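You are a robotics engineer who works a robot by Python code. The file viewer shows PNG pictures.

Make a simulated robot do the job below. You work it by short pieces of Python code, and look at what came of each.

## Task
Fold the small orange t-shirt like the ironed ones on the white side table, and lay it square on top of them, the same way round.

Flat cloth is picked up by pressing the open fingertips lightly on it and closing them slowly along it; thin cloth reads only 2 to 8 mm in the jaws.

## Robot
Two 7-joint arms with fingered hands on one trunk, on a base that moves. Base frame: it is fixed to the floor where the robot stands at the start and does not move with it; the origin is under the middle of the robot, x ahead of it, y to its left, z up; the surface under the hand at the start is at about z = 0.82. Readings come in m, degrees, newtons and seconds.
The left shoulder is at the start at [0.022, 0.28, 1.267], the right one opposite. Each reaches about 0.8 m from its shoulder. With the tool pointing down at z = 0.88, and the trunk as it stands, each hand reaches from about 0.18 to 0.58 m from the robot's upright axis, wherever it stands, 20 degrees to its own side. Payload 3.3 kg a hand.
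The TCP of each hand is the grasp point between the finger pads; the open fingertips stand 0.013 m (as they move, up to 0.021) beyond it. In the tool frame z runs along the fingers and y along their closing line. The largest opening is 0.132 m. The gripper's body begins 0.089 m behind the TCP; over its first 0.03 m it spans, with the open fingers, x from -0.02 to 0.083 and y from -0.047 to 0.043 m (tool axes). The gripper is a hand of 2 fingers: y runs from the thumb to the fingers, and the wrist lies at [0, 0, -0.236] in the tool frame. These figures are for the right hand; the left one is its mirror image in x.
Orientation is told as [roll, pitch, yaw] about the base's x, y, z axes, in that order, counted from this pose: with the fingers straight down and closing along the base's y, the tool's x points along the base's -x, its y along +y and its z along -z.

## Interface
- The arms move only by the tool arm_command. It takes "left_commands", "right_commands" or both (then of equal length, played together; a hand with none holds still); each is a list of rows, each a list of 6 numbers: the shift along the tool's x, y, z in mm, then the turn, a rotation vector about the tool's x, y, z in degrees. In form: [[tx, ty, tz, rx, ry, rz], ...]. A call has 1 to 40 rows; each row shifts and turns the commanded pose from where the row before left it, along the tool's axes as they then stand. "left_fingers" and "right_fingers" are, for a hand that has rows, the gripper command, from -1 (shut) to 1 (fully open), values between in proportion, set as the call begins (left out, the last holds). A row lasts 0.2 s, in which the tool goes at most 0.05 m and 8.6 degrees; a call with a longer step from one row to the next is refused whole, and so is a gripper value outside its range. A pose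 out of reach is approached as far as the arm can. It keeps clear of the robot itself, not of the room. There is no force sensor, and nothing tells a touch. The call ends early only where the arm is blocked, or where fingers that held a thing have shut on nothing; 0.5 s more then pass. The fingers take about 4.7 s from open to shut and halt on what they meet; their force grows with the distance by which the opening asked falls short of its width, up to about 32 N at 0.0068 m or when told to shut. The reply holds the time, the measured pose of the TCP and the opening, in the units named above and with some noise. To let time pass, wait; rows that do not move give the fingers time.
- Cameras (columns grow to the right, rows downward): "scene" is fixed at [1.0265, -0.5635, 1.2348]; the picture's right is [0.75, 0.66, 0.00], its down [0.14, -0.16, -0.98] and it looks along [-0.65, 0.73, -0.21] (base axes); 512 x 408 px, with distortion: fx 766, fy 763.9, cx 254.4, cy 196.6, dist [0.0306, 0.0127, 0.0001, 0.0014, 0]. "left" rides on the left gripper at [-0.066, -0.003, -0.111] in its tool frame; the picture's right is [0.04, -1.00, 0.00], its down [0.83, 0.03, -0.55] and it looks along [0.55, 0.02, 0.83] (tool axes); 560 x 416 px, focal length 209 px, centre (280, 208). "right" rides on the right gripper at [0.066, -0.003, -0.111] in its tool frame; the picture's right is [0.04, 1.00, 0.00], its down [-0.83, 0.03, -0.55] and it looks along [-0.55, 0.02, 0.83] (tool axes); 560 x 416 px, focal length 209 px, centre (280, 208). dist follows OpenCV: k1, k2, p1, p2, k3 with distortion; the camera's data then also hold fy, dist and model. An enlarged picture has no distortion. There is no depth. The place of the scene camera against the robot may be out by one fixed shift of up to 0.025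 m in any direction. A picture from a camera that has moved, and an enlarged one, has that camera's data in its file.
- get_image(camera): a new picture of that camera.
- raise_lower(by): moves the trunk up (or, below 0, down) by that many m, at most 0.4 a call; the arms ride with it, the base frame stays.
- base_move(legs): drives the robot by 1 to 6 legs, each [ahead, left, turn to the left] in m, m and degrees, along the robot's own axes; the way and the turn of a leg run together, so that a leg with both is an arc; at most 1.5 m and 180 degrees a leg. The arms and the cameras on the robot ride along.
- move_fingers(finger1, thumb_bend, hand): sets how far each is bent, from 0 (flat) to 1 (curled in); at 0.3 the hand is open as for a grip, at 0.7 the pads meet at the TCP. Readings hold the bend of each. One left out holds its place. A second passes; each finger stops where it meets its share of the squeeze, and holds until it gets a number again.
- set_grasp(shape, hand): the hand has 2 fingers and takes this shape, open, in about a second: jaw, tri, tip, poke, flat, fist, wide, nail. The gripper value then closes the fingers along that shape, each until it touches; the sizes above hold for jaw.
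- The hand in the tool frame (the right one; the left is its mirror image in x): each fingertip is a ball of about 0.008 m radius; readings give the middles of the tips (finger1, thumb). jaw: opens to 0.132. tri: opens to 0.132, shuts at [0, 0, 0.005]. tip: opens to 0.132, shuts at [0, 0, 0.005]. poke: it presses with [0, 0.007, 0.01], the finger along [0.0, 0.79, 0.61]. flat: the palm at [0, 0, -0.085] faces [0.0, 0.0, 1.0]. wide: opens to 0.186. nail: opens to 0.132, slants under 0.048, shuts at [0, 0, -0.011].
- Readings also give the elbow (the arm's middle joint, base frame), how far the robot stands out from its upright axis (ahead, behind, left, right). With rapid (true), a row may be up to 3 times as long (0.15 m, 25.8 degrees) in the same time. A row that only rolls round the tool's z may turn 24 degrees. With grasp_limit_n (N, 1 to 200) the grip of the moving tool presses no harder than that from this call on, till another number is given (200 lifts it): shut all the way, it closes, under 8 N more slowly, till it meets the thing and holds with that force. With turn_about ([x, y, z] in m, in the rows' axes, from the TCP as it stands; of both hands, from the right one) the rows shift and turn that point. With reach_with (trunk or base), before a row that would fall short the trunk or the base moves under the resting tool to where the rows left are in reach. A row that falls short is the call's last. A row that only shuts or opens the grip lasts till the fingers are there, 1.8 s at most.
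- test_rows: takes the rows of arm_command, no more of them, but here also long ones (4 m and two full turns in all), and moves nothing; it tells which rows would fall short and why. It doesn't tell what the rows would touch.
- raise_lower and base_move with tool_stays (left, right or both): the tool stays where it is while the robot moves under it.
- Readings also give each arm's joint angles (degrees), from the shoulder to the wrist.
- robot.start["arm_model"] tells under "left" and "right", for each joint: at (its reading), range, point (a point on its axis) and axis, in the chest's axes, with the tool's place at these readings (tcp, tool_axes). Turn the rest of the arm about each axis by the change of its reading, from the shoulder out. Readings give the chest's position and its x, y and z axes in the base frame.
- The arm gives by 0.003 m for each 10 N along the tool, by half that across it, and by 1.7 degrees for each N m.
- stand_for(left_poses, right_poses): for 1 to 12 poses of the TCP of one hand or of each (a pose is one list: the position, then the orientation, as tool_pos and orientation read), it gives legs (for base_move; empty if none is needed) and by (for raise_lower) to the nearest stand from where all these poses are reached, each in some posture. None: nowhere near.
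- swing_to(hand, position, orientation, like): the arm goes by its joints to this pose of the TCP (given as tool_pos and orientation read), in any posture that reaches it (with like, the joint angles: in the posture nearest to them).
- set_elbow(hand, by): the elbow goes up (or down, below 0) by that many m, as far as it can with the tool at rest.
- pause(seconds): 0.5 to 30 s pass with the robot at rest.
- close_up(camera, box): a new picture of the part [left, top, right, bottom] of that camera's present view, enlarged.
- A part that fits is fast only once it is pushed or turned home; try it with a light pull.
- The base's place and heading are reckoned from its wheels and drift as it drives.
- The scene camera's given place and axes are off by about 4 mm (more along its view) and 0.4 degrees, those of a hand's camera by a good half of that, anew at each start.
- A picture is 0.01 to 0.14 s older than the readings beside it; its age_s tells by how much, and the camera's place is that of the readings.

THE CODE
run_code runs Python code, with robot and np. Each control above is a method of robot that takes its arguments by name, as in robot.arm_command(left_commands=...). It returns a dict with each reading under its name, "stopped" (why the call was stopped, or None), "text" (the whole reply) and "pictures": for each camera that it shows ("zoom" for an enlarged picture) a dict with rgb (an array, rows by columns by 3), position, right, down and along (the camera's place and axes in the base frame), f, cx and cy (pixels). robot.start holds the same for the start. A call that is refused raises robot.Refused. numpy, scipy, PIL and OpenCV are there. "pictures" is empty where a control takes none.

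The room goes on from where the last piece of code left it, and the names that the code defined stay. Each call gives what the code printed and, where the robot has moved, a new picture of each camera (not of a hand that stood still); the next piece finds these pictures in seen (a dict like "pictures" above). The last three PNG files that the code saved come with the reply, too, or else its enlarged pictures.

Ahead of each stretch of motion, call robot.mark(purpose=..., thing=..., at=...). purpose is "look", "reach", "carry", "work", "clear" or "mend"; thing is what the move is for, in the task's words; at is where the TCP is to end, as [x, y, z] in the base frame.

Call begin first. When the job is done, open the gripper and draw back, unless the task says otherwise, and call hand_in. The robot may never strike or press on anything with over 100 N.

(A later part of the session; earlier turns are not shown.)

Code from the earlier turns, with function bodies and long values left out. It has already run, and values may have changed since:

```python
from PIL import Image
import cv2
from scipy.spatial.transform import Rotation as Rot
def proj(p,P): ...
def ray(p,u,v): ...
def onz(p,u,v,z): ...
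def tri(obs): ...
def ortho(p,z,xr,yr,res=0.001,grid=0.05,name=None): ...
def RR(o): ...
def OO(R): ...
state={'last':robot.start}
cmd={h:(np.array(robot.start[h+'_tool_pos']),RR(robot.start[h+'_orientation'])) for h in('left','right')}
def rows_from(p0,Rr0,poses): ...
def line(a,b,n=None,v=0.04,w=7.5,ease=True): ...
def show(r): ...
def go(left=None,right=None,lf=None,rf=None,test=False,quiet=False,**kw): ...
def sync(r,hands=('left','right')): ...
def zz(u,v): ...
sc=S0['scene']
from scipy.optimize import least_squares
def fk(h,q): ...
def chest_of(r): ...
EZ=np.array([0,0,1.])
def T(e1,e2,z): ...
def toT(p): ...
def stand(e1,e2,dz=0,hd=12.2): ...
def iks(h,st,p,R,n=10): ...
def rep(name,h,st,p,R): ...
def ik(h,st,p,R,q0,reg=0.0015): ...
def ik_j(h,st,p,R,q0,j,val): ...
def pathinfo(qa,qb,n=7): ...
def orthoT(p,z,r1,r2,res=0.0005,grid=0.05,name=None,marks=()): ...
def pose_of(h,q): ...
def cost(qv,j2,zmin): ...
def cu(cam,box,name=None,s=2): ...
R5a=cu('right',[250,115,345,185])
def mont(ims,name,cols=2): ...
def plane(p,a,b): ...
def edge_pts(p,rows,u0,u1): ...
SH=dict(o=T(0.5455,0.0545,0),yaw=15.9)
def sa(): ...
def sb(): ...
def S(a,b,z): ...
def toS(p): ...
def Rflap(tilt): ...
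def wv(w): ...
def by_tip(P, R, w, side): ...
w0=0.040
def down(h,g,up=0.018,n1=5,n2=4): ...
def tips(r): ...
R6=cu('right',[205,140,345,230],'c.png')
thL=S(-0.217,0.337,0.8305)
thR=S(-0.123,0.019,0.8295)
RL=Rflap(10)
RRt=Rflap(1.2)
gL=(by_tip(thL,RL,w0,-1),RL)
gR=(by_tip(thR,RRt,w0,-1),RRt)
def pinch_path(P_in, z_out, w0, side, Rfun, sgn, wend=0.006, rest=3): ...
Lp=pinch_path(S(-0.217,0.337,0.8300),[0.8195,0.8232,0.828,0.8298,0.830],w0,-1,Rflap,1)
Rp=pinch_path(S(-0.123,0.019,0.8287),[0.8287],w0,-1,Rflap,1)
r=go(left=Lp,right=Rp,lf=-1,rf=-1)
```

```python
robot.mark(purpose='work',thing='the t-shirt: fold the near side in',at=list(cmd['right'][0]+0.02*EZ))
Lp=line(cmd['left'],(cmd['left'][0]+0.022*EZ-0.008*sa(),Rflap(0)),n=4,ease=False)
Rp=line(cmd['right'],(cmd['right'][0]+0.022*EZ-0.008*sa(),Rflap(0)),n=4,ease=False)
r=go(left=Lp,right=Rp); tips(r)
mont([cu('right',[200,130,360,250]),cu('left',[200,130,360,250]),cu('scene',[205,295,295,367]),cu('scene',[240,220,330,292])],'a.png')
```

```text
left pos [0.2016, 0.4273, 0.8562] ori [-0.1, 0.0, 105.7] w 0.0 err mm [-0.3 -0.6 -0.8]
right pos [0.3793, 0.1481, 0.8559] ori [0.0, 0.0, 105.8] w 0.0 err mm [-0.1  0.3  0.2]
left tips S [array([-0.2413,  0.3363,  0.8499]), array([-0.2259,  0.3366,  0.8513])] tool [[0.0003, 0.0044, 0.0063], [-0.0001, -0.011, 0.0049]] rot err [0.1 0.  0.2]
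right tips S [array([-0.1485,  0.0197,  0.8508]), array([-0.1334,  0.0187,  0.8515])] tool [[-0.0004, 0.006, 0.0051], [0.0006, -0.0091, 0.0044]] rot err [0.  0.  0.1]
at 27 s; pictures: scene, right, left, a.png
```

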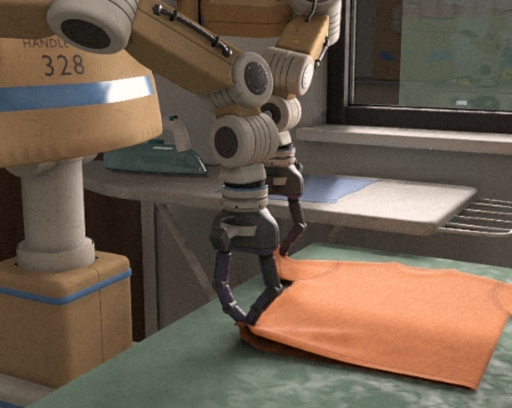

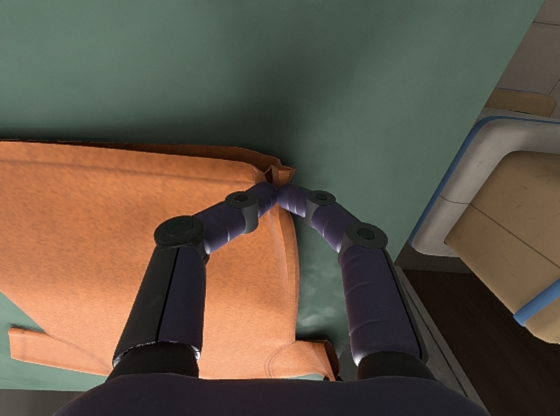

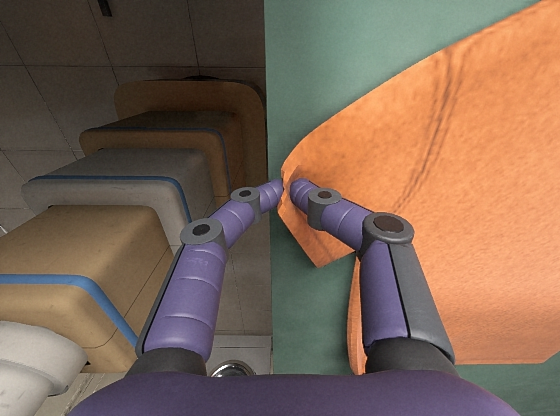

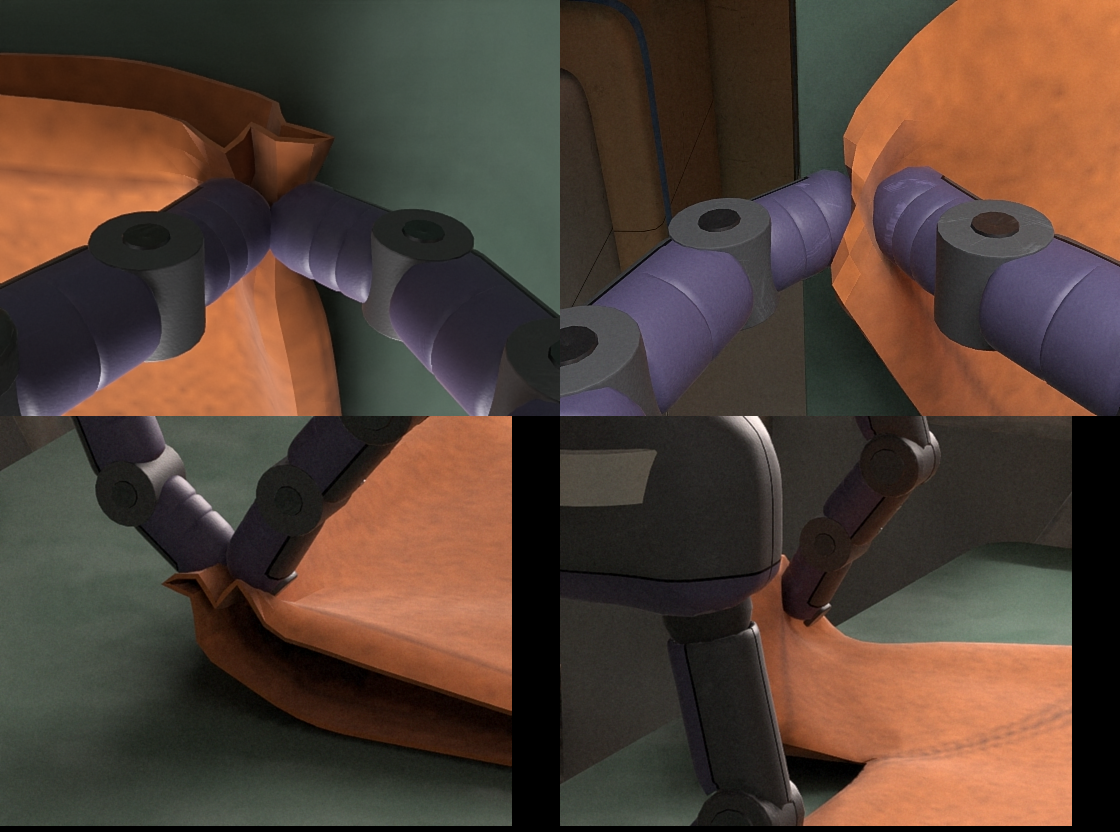

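```python
d=-0.108*sa()-0.004*EZ
Lp=line(cmd['left'],(cmd['left'][0]+d,Rflap(0)),n=11); Rp=line(cmd['right'],(cmd['right'][0]+d,Rflap(0)),n=11)
go(left=Lp,right=Rp,test=True)
robot.mark(purpose='work',thing='the t-shirt: draw it nearer and fold the near side in',at=list(Rp[-1][0]))
r=go(left=Lp,right=Rp); tips(r); show(r)
Ls=robot.get_image(camera='left')['pictures']['left'];Rs=robot.get_image(camera='right')['pictures']['right']
orthoT(Rs,0.825,(0.14,0.72),(-0.05,0.58),0.0007,name='a.png');orthoT(Ls,0.825,(0.14,0.72),(-0.05,0.58),0.0007,name='b.png')
cu('scene',[100,230,460,400],'c.png')
```

```text
every row is in reach
left fingertips at the last pose, as now bent (base frame): [[0.094, 0.397, 0.845], [0.108, 0.401, 0.847]]
right fingertips at the last pose, as now bent (base frame): [[0.27, 0.117, 0.847], [0.284, 0.121, 0.848]]
left pos [0.0976, 0.3983, 0.8514] ori [0.0, -0.3, 105.8] w 0.0 err mm [-0.4  0.  -1.6]
right pos [0.2751, 0.1179, 0.8522] ori [0.0, 0.0, 105.8] w 0.0 err mm [-0.4 -0.3  0.5]
left tips S [array([-0.3493,  0.3369,  0.8451]), array([-0.3339,  0.3372,  0.8465])] tool [[0.0003, 0.0044, 0.0063], [-0.0001, -0.011, 0.0049]] rot err [ 0.  -0.3  0.1]
right tips S [array([-0.257 ,  0.0192,  0.8471]), array([-0.2419,  0.0182,  0.8478])] tool [[-0.0004, 0.006, 0.0051], [0.0006, -0.0091, 0.0044]] rot err [0.  0.  0.1]
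time_s 29.2
stopped None
left_tool_pos [0.0976, 0.3983, 0.8514]
left_orientation [0.0, -0.3, 105.8]
left_gripper_width 0.0
right_tool_pos [0.2751, 0.1179, 0.8522]
right_orientation [0.0, 0.0, 105.8]
right_gripper_width 0.0
left_joint angles [85.7, 23.6, -121.1, 137.5, -70.1, -27.1, 23.6]
right_joint angles [92.1, 3.0, -119.3, 101.7, -61.1, -4.5, 4.0]
robot x, y, heading [-0.0536, 0.1431, 12.6]
chest position [-0.0446, 0.1457, 1.2645]
at 29 s; pictures: scene, right, left, a.png, b.png, c.png
```

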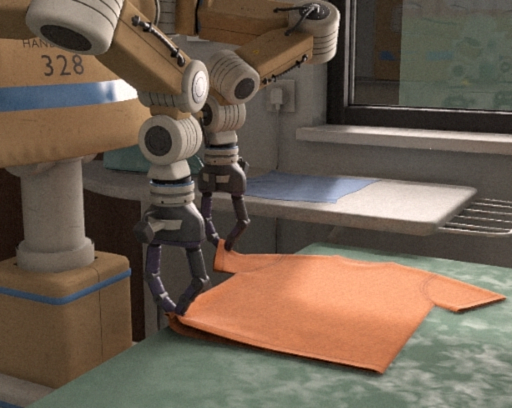

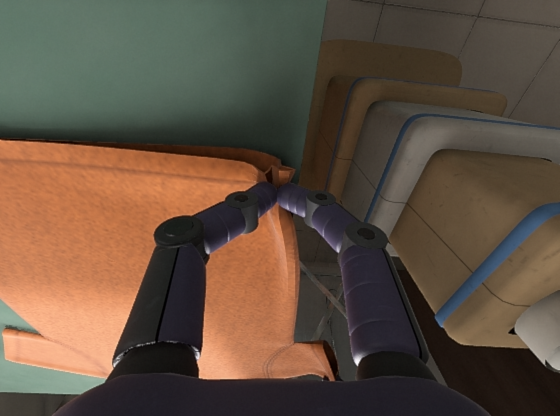

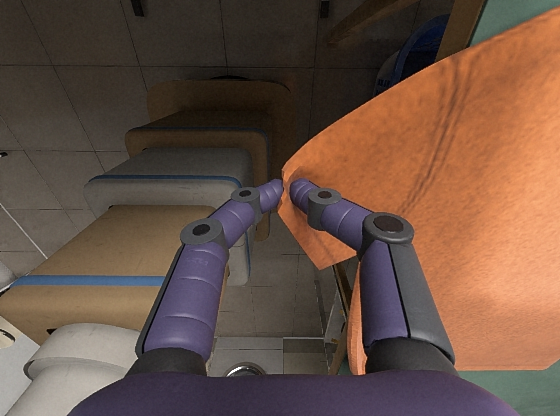

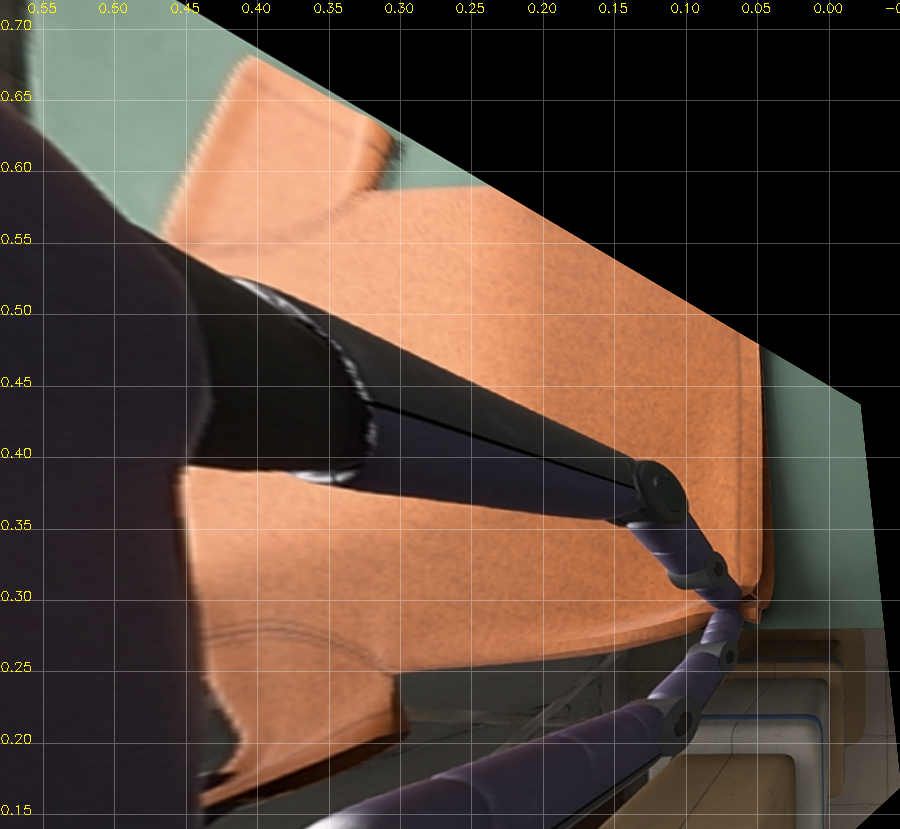

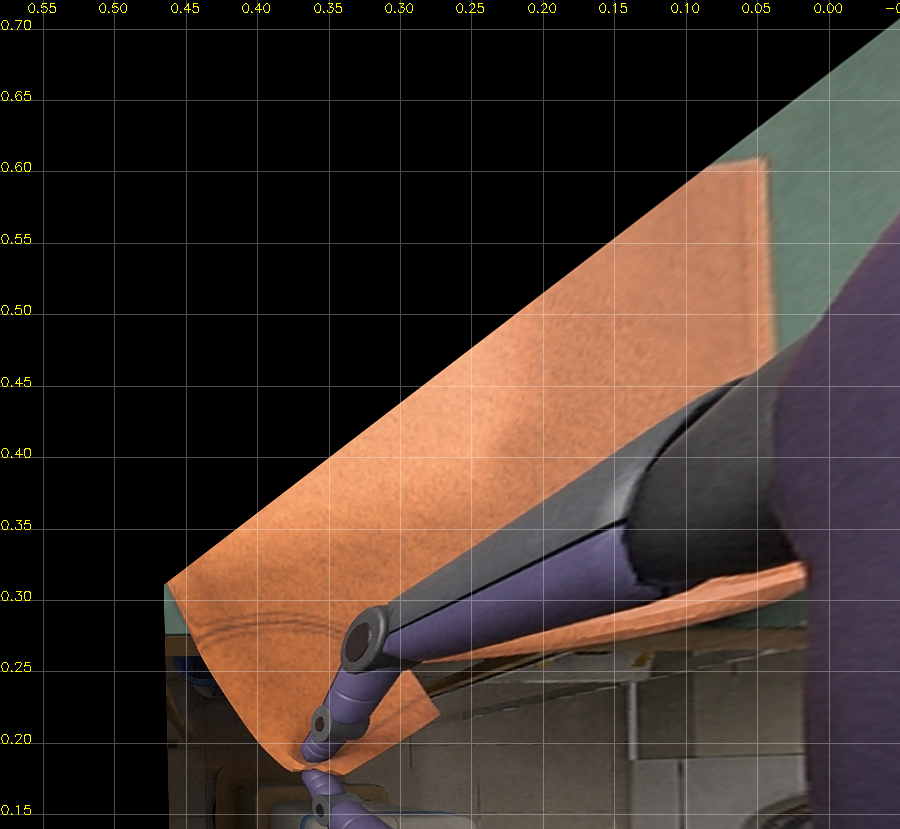

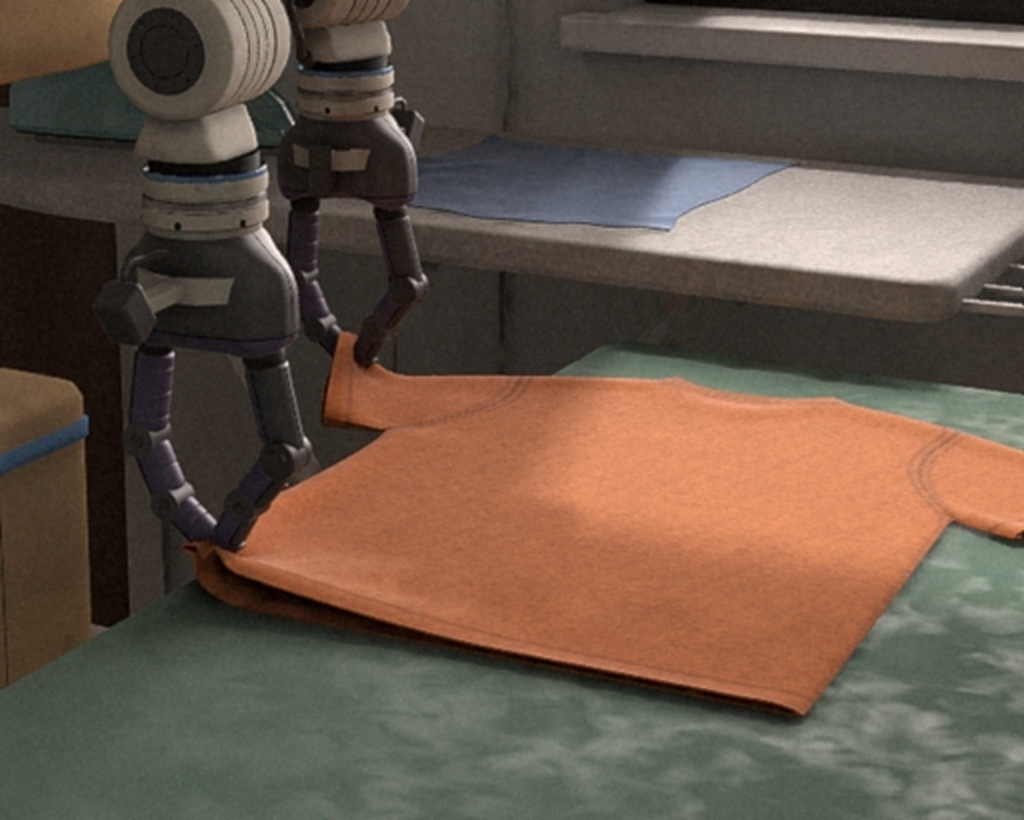

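```python
cor=[(T(0.383,0.045,0.8235),(223.96,341.66)),(T(0.266,0.375,0.824),(265.7,263.4)),(T(0.329,0.2885,0.8235),(273.8,283.0)),(T(0.363,0.3074,0.8235),(297.6,283.9)),(T(0.708,0.064,0.8235),(482.5,389.5)),(T(0.4625,0.504,0.825),(399.3,261.5)),(T(0.569,0.511,0.825),(458,269))]
def fixs(p,x=None):
    x=SX if x is None else x; q=dict(p); Rr=Rot.from_rotvec(x[3:]).as_matrix()
    q['position']=p['position']+x[:3]
    for k in('right','down','along'): q[k]=Rr@p[k]
    return q
def f(x): 
    q=fixs(sc,x); return np.r_[np.concatenate([proj(q,P)-uv for P,uv in cor]),x[:3]/0.015,x[3:]/0.007]
s=least_squares(f,np.zeros(6)); SX=s.x; print(np.round(SX,4),np.round(s.fun[:14],1))
def scene_view(box,r1,r2,name,z=0.825,res=0.0007,marks=()):
    p=fixs(cu('scene',box)); orthoT(p,z,r1,r2,res,name=name,marks=marks); return p
ps=scene_view([150,235,512,390],(0.14,0.72),(-0.05,0.58),'a.png')
```

```text
[-0.0119  0.0055 -0.0223  0.0046  0.0045 -0.0021] [ 0.7 -0.6 -0.6  0.7  0.4  0.5  0.7 -0.4 -0.8  0.9 -1.7 -0.7  1.3 -0.6]
at 29 s; pictures: a.png
```

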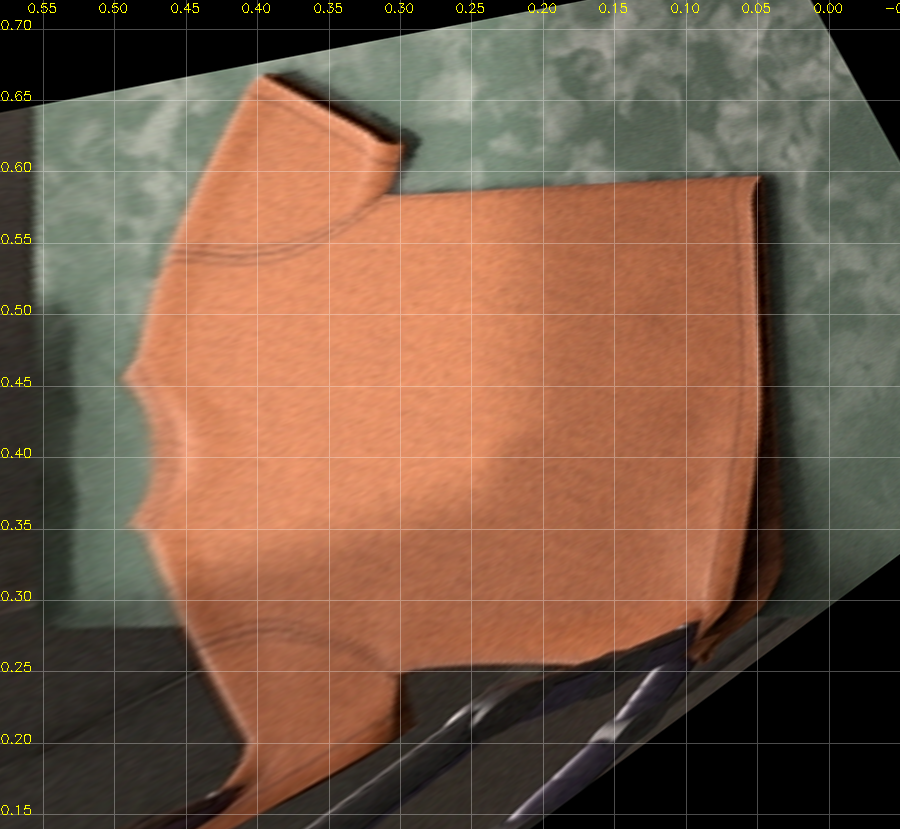

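```python
SH['o']=T(0.434,0.045,0)
orthoT(Ls,0.0,(-0.4,0.9),(-0.7,0.9),0.0016,grid=0.1,name='a.png')
cu('left',[280,0,560,208],'b.png'); cu('left',[250,230,450,380],'c.png')
sn=fixs(robot.get_image(camera='scene')['pictures']['scene'])
for z in (0.76,0.78,0.8,0.82): print(z,np.round(toT(onz(sn,131,270,z)),3),np.round(toT(onz(sn,58,300,z)),3))
for z in (0,0.1,0.2,0.3): print('bucket',z,np.round(toT(onz(Ls,378,75,z)),3),'leg',np.round(toT(onz(Ls,330,42,z)),3))
```

```text
0.76 [-0.048  0.398  0.76 ] [-0.05   0.195  0.76 ]
0.78 [-0.008  0.347  0.78 ] [-0.009  0.153  0.78 ]
0.8 [0.033 0.296 0.8  ] [0.032 0.11  0.8  ]
0.82 [0.074 0.245 0.82 ] [0.072 0.068 0.82 ]
bucket 0 [0.559 0.431 0.   ] leg [0.356 0.527 0.   ]
bucket 0.1 [0.519 0.431 0.1  ] leg [0.338 0.518 0.1  ]
bucket 0.2 [0.48  0.432 0.2  ] leg [0.319 0.508 0.2  ]
bucket 0.3 [0.44  0.432 0.3  ] leg [0.301 0.498 0.3  ]
at 29 s; pictures: a.png, b.png, c.png
```

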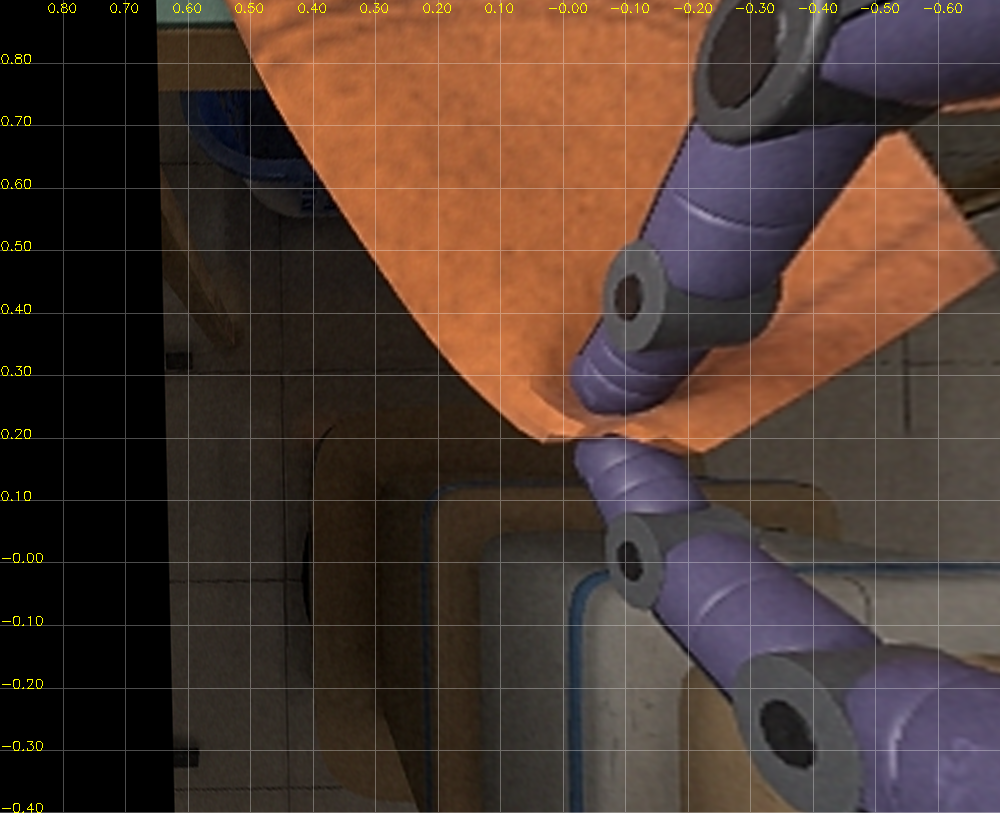

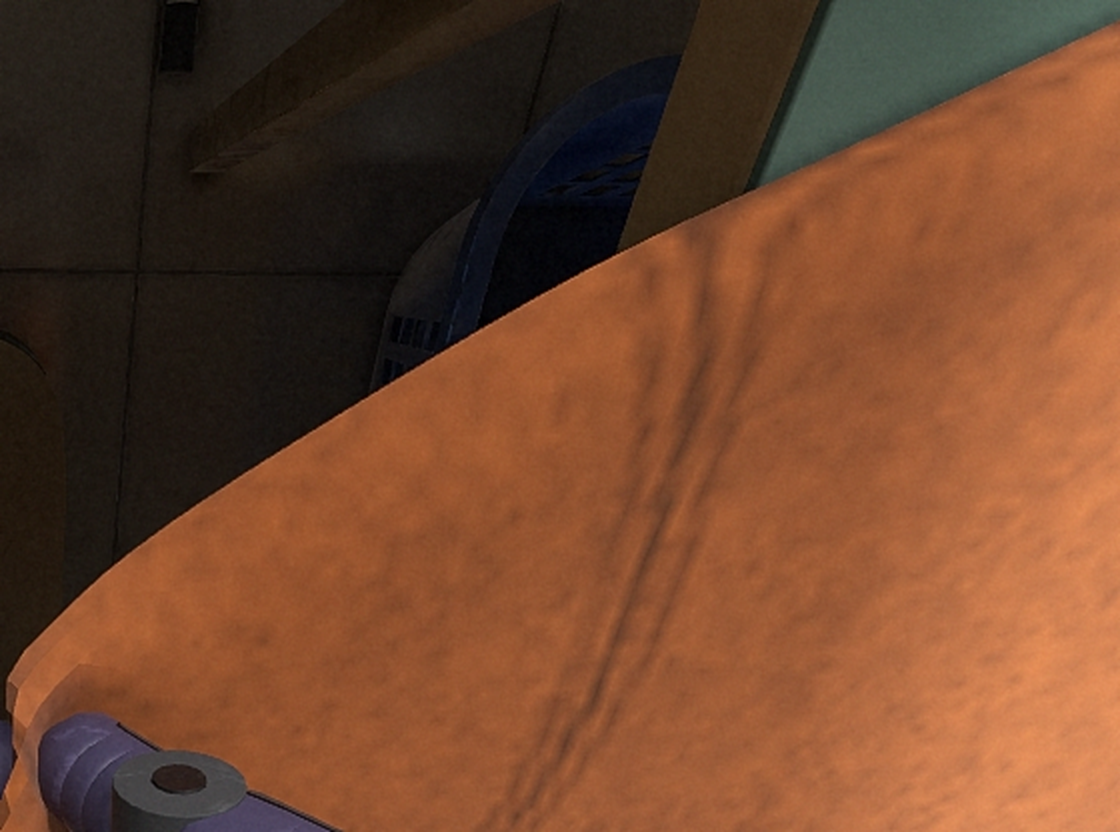

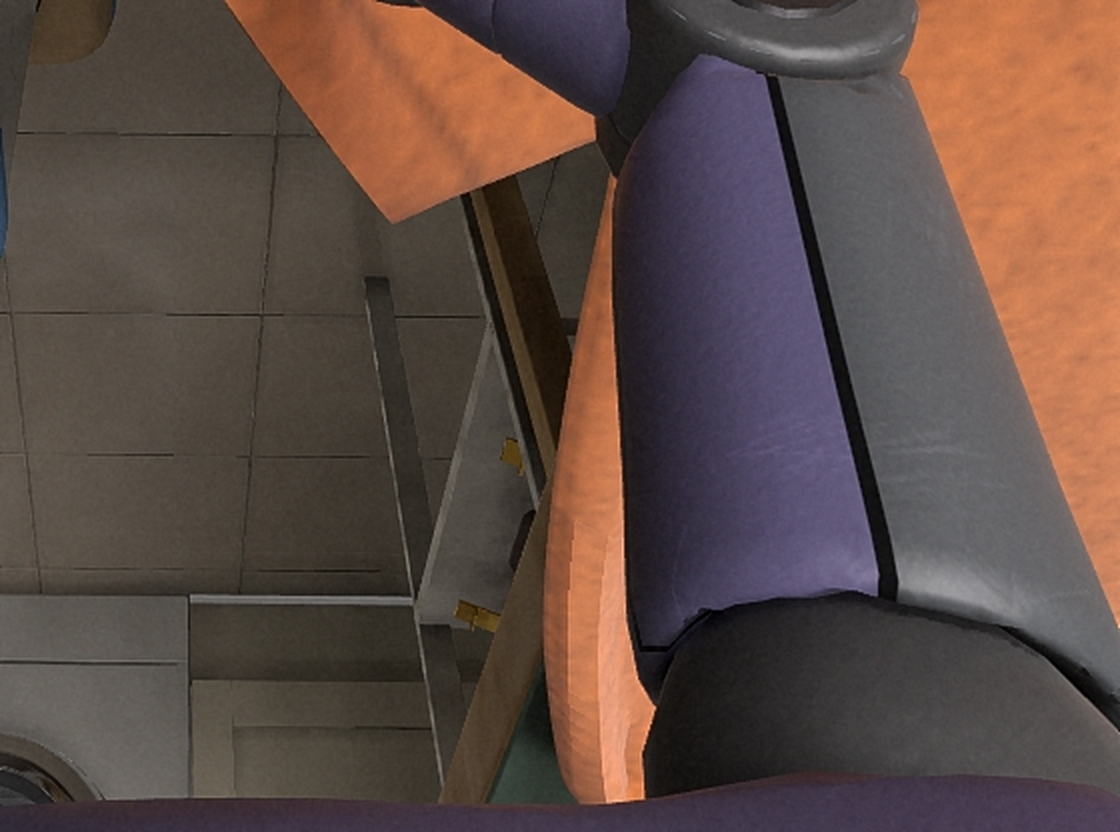

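```python
def mid(h): p,R=cmd[h]; return p+R@np.array([0,0,0.005])
def at_mid(P,R): return (P-R@np.array([0,0,0.005]),R)
def arc(s0,s1,zpk,phis,tilt):
    out=[]
    for ph in phis:
        c=(1-np.cos(np.radians(ph)))/2; q=s0+(s1-s0)*c
        z=q[2]+(zpk-(s0[2]+s1[2])/2)*np.sin(np.radians(ph))
        out.append(at_mid(S(q[0],q[1],z),Rflap(tilt(ph))))
    return out
l0=toS(mid('left'));r0=toS(mid('right'));print(l0,r0)
l1=np.array([0.046,l0[1],0.8435]);r1=np.array([-0.046,r0[1],0.8435])
tl=lambda ph:-30*np.clip((ph-55)/125,0,1)
ph1=[4,12,22,33,44,55,66,77,88,99,108,115,118]
Lp=arc(l0,l1,0.947,ph1,tl);Rp=arc(r0,r1,0.868,ph1,tl)
t=go(left=Lp,right=Rp,test=True)
if 'every row' in t['text']:
    robot.mark(purpose='work',thing='the t-shirt: fold the near side in',at=list(at_mid(S(*r1),Rflap(-30))[0]))
    r=go(left=Lp,right=Rp); tips(r)
    cu('scene',[120,200,440,400],'a.png')
```

```text
[-0.23261935  0.33928485  0.848     ] [-0.13861935  0.02128485  0.8467    ]
every row is in reach
left fingertips at the last pose, as now bent (base frame): [[0.29, 0.452, 0.933], [0.305, 0.456, 0.93]]
right fingertips at the last pose, as now bent (base frame): [[0.335, 0.135, 0.866], [0.349, 0.139, 0.863]]
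left pos [0.2949, 0.4542, 0.9375] ori [14.9, -0.4, 105.7] w 0.0 err mm [-1.3 -0.5 -1.4]
right pos [0.3416, 0.1369, 0.8689] ori [14.9, 0.0, 106.0] w 0.0 err mm [-0.6 -0.3 -0.5]
left tips S [array([-0.0338,  0.3389,  0.9325]), array([-0.0183,  0.3386,  0.9309])] tool [[0.0003, 0.0044, 0.0063], [0.0005, -0.011, 0.0039]] rot err [ 0.2 -0.4  0.1]
right tips S [array([-0.0771,  0.0216,  0.8655]), array([-0.0623,  0.0206,  0.8623])] tool [[-0.0004, 0.006, 0.0051], [0.0006, -0.0091, 0.0044]] rot err [ 0.2  0.  -0.1]
at 33 s; pictures: scene, right, left, a.png
```

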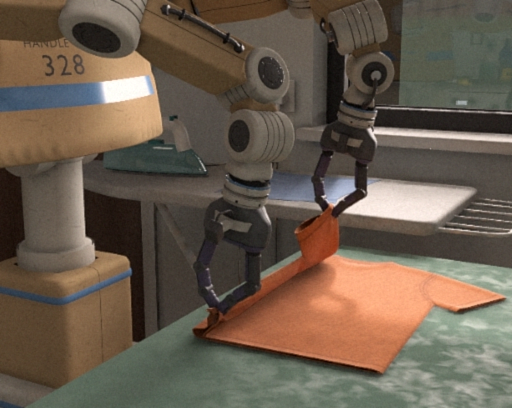

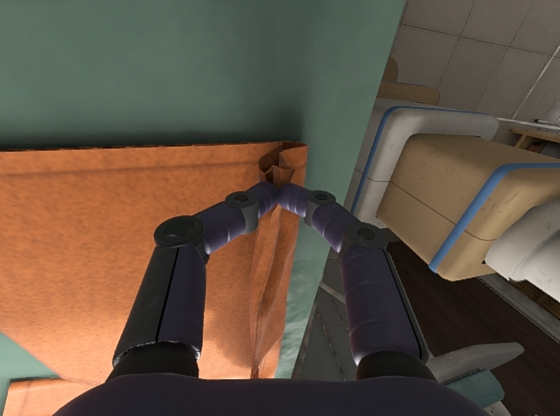

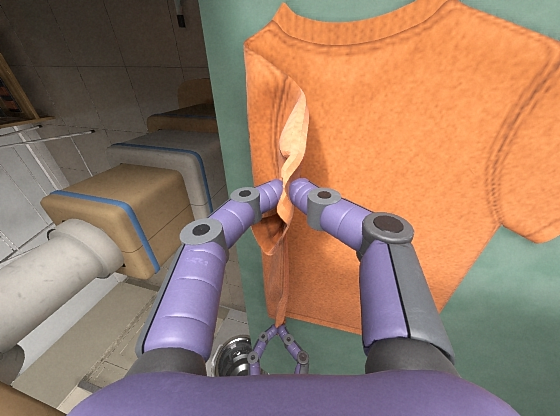

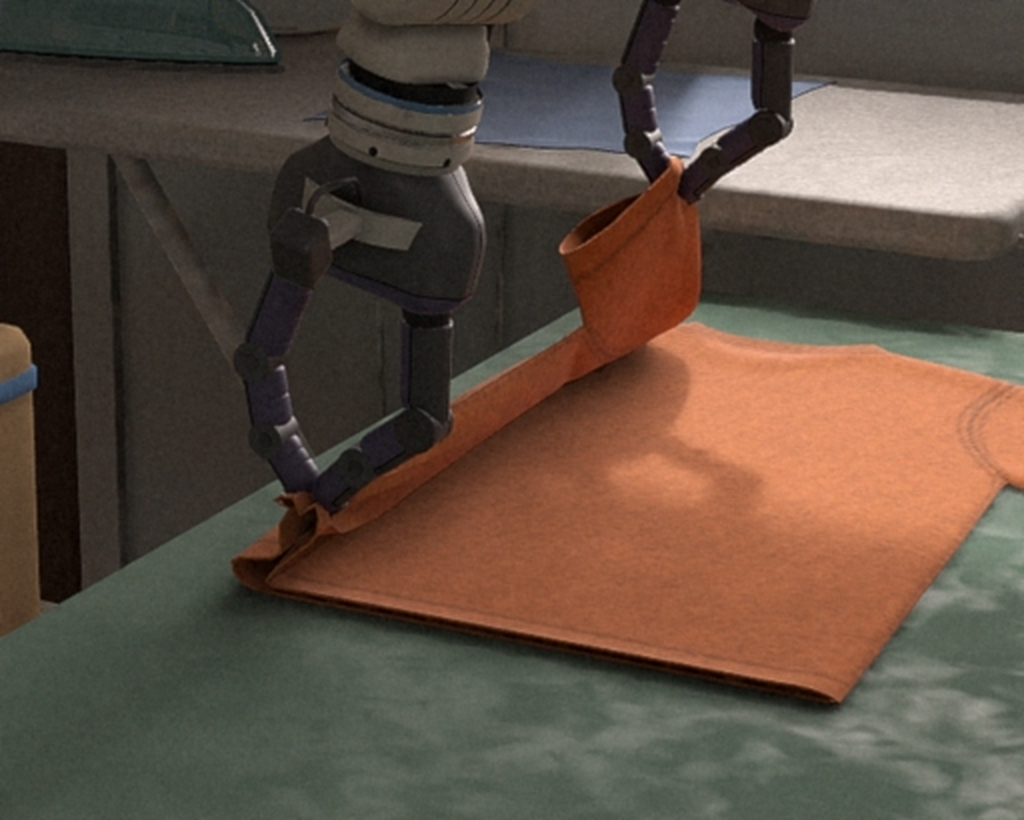

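```python
robot.mark(purpose='work',thing='the t-shirt: fold the near side in (step closer)',at=list(cmd['right'][0]))
r=robot.base_move(legs=[[0.15,0,0]],tool_stays='both'); show(r); state['last']=r; print(toT(np.array(r['robot x, y, heading'][:2]+[0])))
for h in('left','right'): print(h,np.round((np.array(r[h+'_tool_pos'])-cmd[h][0])*1000,1))
def orthoS(p,z,r1,r2,res=0.0005,grid=0.02,name=None,lines=(-0.09,0.09)):
    a=np.arange(r1[1],r1[0],-res); b=np.arange(r2[1],r2[0],-res)
    X,Y=np.meshgrid(a,b,indexing='ij')
    uv=proj(p,SH['o']+X[...,None]*sa()+Y[...,None]*sb()+z*EZ).astype(np.float32)
    im=cv2.remap(np.ascontiguousarray(p['rgb']),uv[...,0],uv[...,1],cv2.INTER_CUBIC); ov=im.copy()
    xs=np.arange(np.ceil(r1[0]/grid)*grid,r1[1],grid); ys=np.arange(np.ceil(r2[0]/grid)*grid,r2[1],grid)
    for x in xs: k=int(round((r1[1]-x)/res)); cv2.line(ov,(0,k),(im.shape[1],k),(255,255,255),1)
    for y in ys: c=int(round((r2[1]-y)/res)); cv2.line(ov,(c,0),(c,im.shape[0]),(255,255,255),1)
    im=cv2.addWeighted(im,0.8,ov,0.2,0)
    for x in lines: k=int(round((r1[1]-x)/res)); cv2.line(im,(0,k),(im.shape[1],k),(0,120,255),1)
    for x in xs: k=int(round((r1[1]-x)/res)); cv2.putText(im,f'{x*100:.0f}',(0,k),0,0.42,(255,255,0),1)
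    for y in ys: c=int(round((r2[1]-y)/res)); cv2.putText(im,f'{y*100:.0f}',(c-8,12),0,0.4,(255,255,0),1)
    if name: Image.fromarray(im).save(name)
    return im
def views(z=0.828,r1=(-0.16,0.28),r2=(-0.05,0.49),box=[150,235,512,390],res=0.0005):
    global Ls,Rs,Ss
    Ls=robot.get_image(camera='left')['pictures']['left'];Rs=robot.get_image(camera='right')['pictures']['right'];Ss=fixs(cu('scene',box))
    orthoS(Rs,z,r1,r2,res,name='a.png');orthoS(Ls,z,r1,r2,res,name='b.png');orthoS(Ss,z,r1,r2,res,name='c.png')
views()
```

```text
time_s 37.3
stopped None
left_tool_pos [0.2962, 0.4541, 0.9374]
left_orientation [15.3, -0.2, 105.6]
left_gripper_width 0.0
right_tool_pos [0.3424, 0.1366, 0.8692]
right_orientation [15.4, -0.1, 105.9]
right_gripper_width 0.0
left_joint angles [101.3, 32.6, -112.5, 122.0, -71.2, 14.0, 0.5]
right_joint angles [89.7, 3.8, -114.0, 105.5, -64.9, 7.9, 7.1]
robot x, y, heading [0.097, 0.1775, 12.7]
chest position [0.1032, 0.1789, 1.2652]
[0.13231949 0.15299282 0.        ]
left [ 0.  -0.6 -1.5]
right [ 0.2 -0.6 -0.2]
at 38 s; pictures: scene, a.png, b.png, c.png
```

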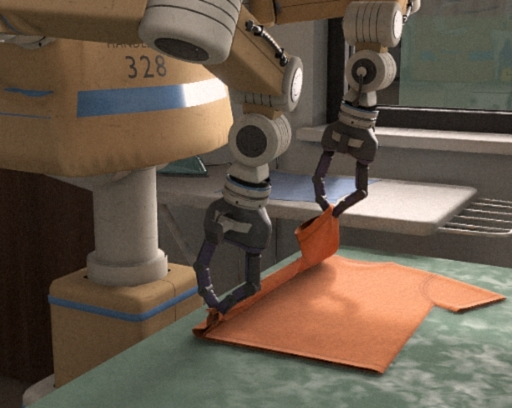

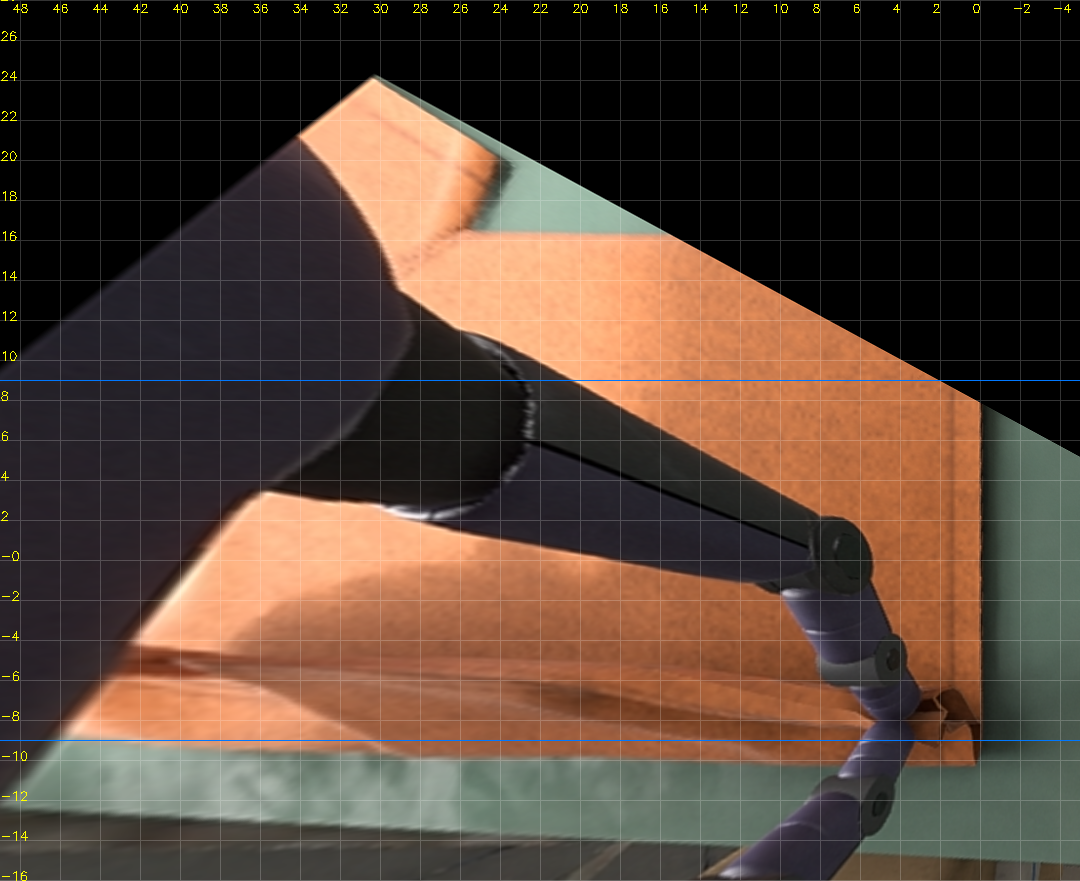

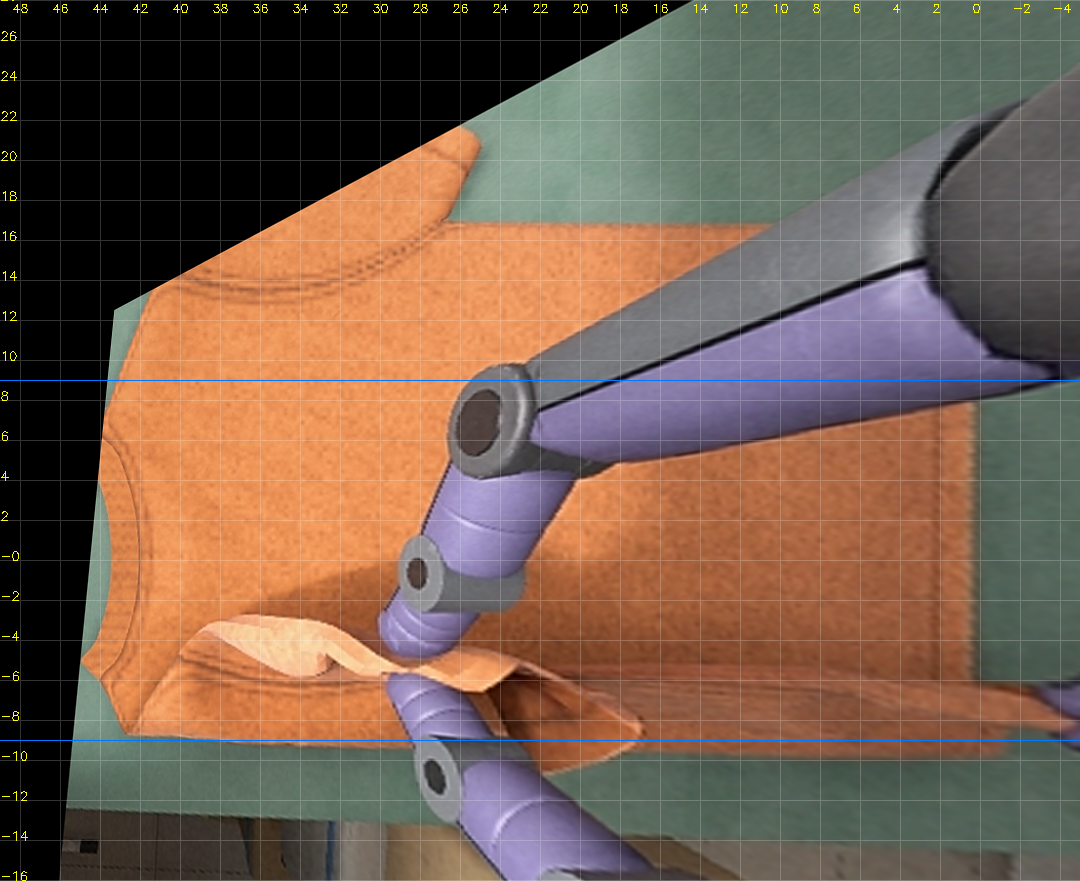

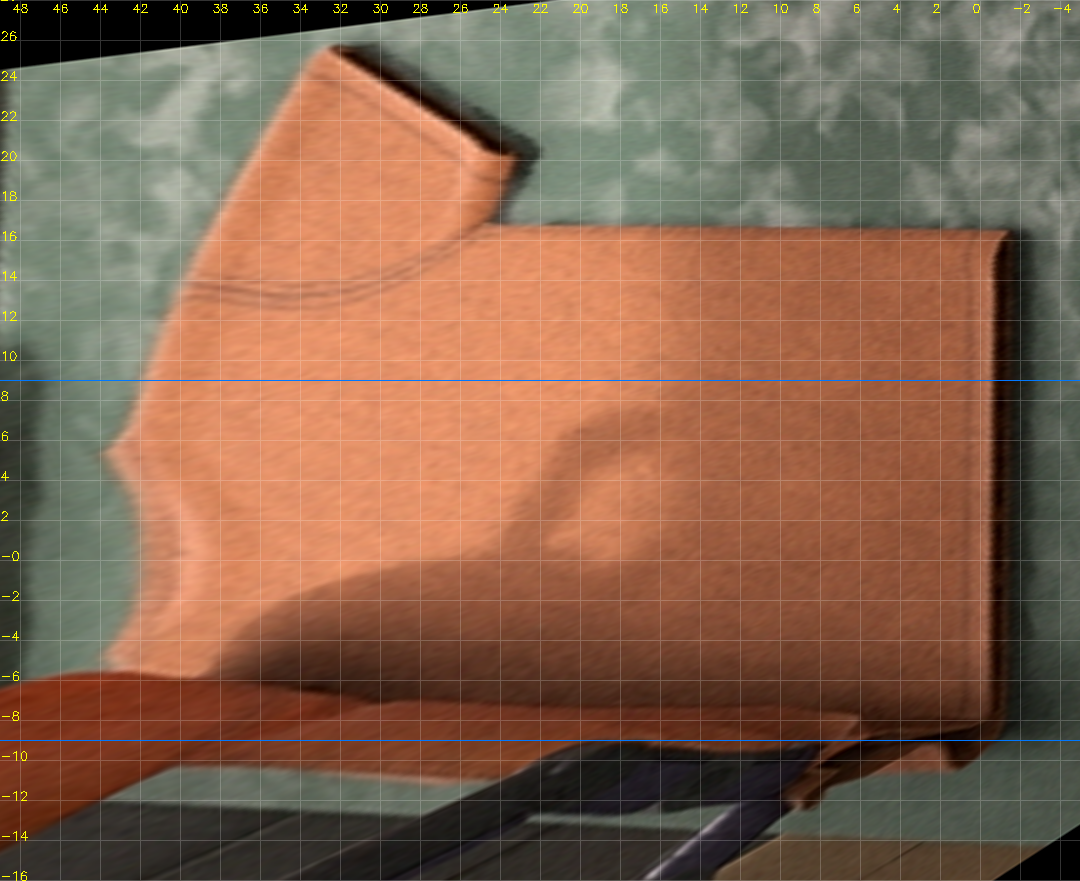

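```python
l1=np.array([0.043,l0[1],0.8435]);r1=np.array([-0.038,r0[1],0.8435])
ph2=[124,133,144,155,165,173,178,180]
Lp=arc(l0,l1,0.947,ph2,tl);Rp=arc(r0,r1,0.868,ph2,tl)
t=go(left=Lp,right=Rp,test=True)
if 'every row' in t['text']:
    robot.mark(purpose='work',thing='the t-shirt: fold the near side in',at=list(Rp[-1][0]))
    r=go(left=Lp,right=Rp); tips(r)
    views(); mont([cu('right',[200,110,360,230]),cu('left',[180,100,400,264]),cu('scene',[190,295,280,367]),cu('scene',[290,230,400,318])],'c.png')
```

```text
every row is in reach
left fingertips at the last pose, as now bent (base frame): [[0.36, 0.472, 0.843], [0.374, 0.476, 0.838]]
right fingertips at the last pose, as now bent (base frame): [[0.368, 0.144, 0.846], [0.381, 0.148, 0.839]]
left pos [0.3662, 0.4737, 0.8459] ori [30.2, -0.2, 105.6] w 0.0 err mm [ 0.7 -0.8 -1.9]
right pos [0.3754, 0.1465, 0.8476] ori [30.2, -0.3, 105.9] w 0.0 err mm [ 0.7  0.1 -0.2]
left tips S [array([0.039 , 0.3381, 0.8427]), array([0.0535, 0.3378, 0.837 ])] tool [[0.0003, 0.0044, 0.0063], [0.0005, -0.011, 0.0039]] rot err [-0.2 -0.3  0.2]
right tips S [array([-0.0426,  0.0216,  0.8462]), array([-0.0292,  0.0206,  0.8392])] tool [[-0.0004, 0.006, 0.0051], [0.0006, -0.0091, 0.0044]] rot err [-0.2 -0.3 -0.2]
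at 40 s; pictures: scene, right, left, a.png, b.png, c.png
```

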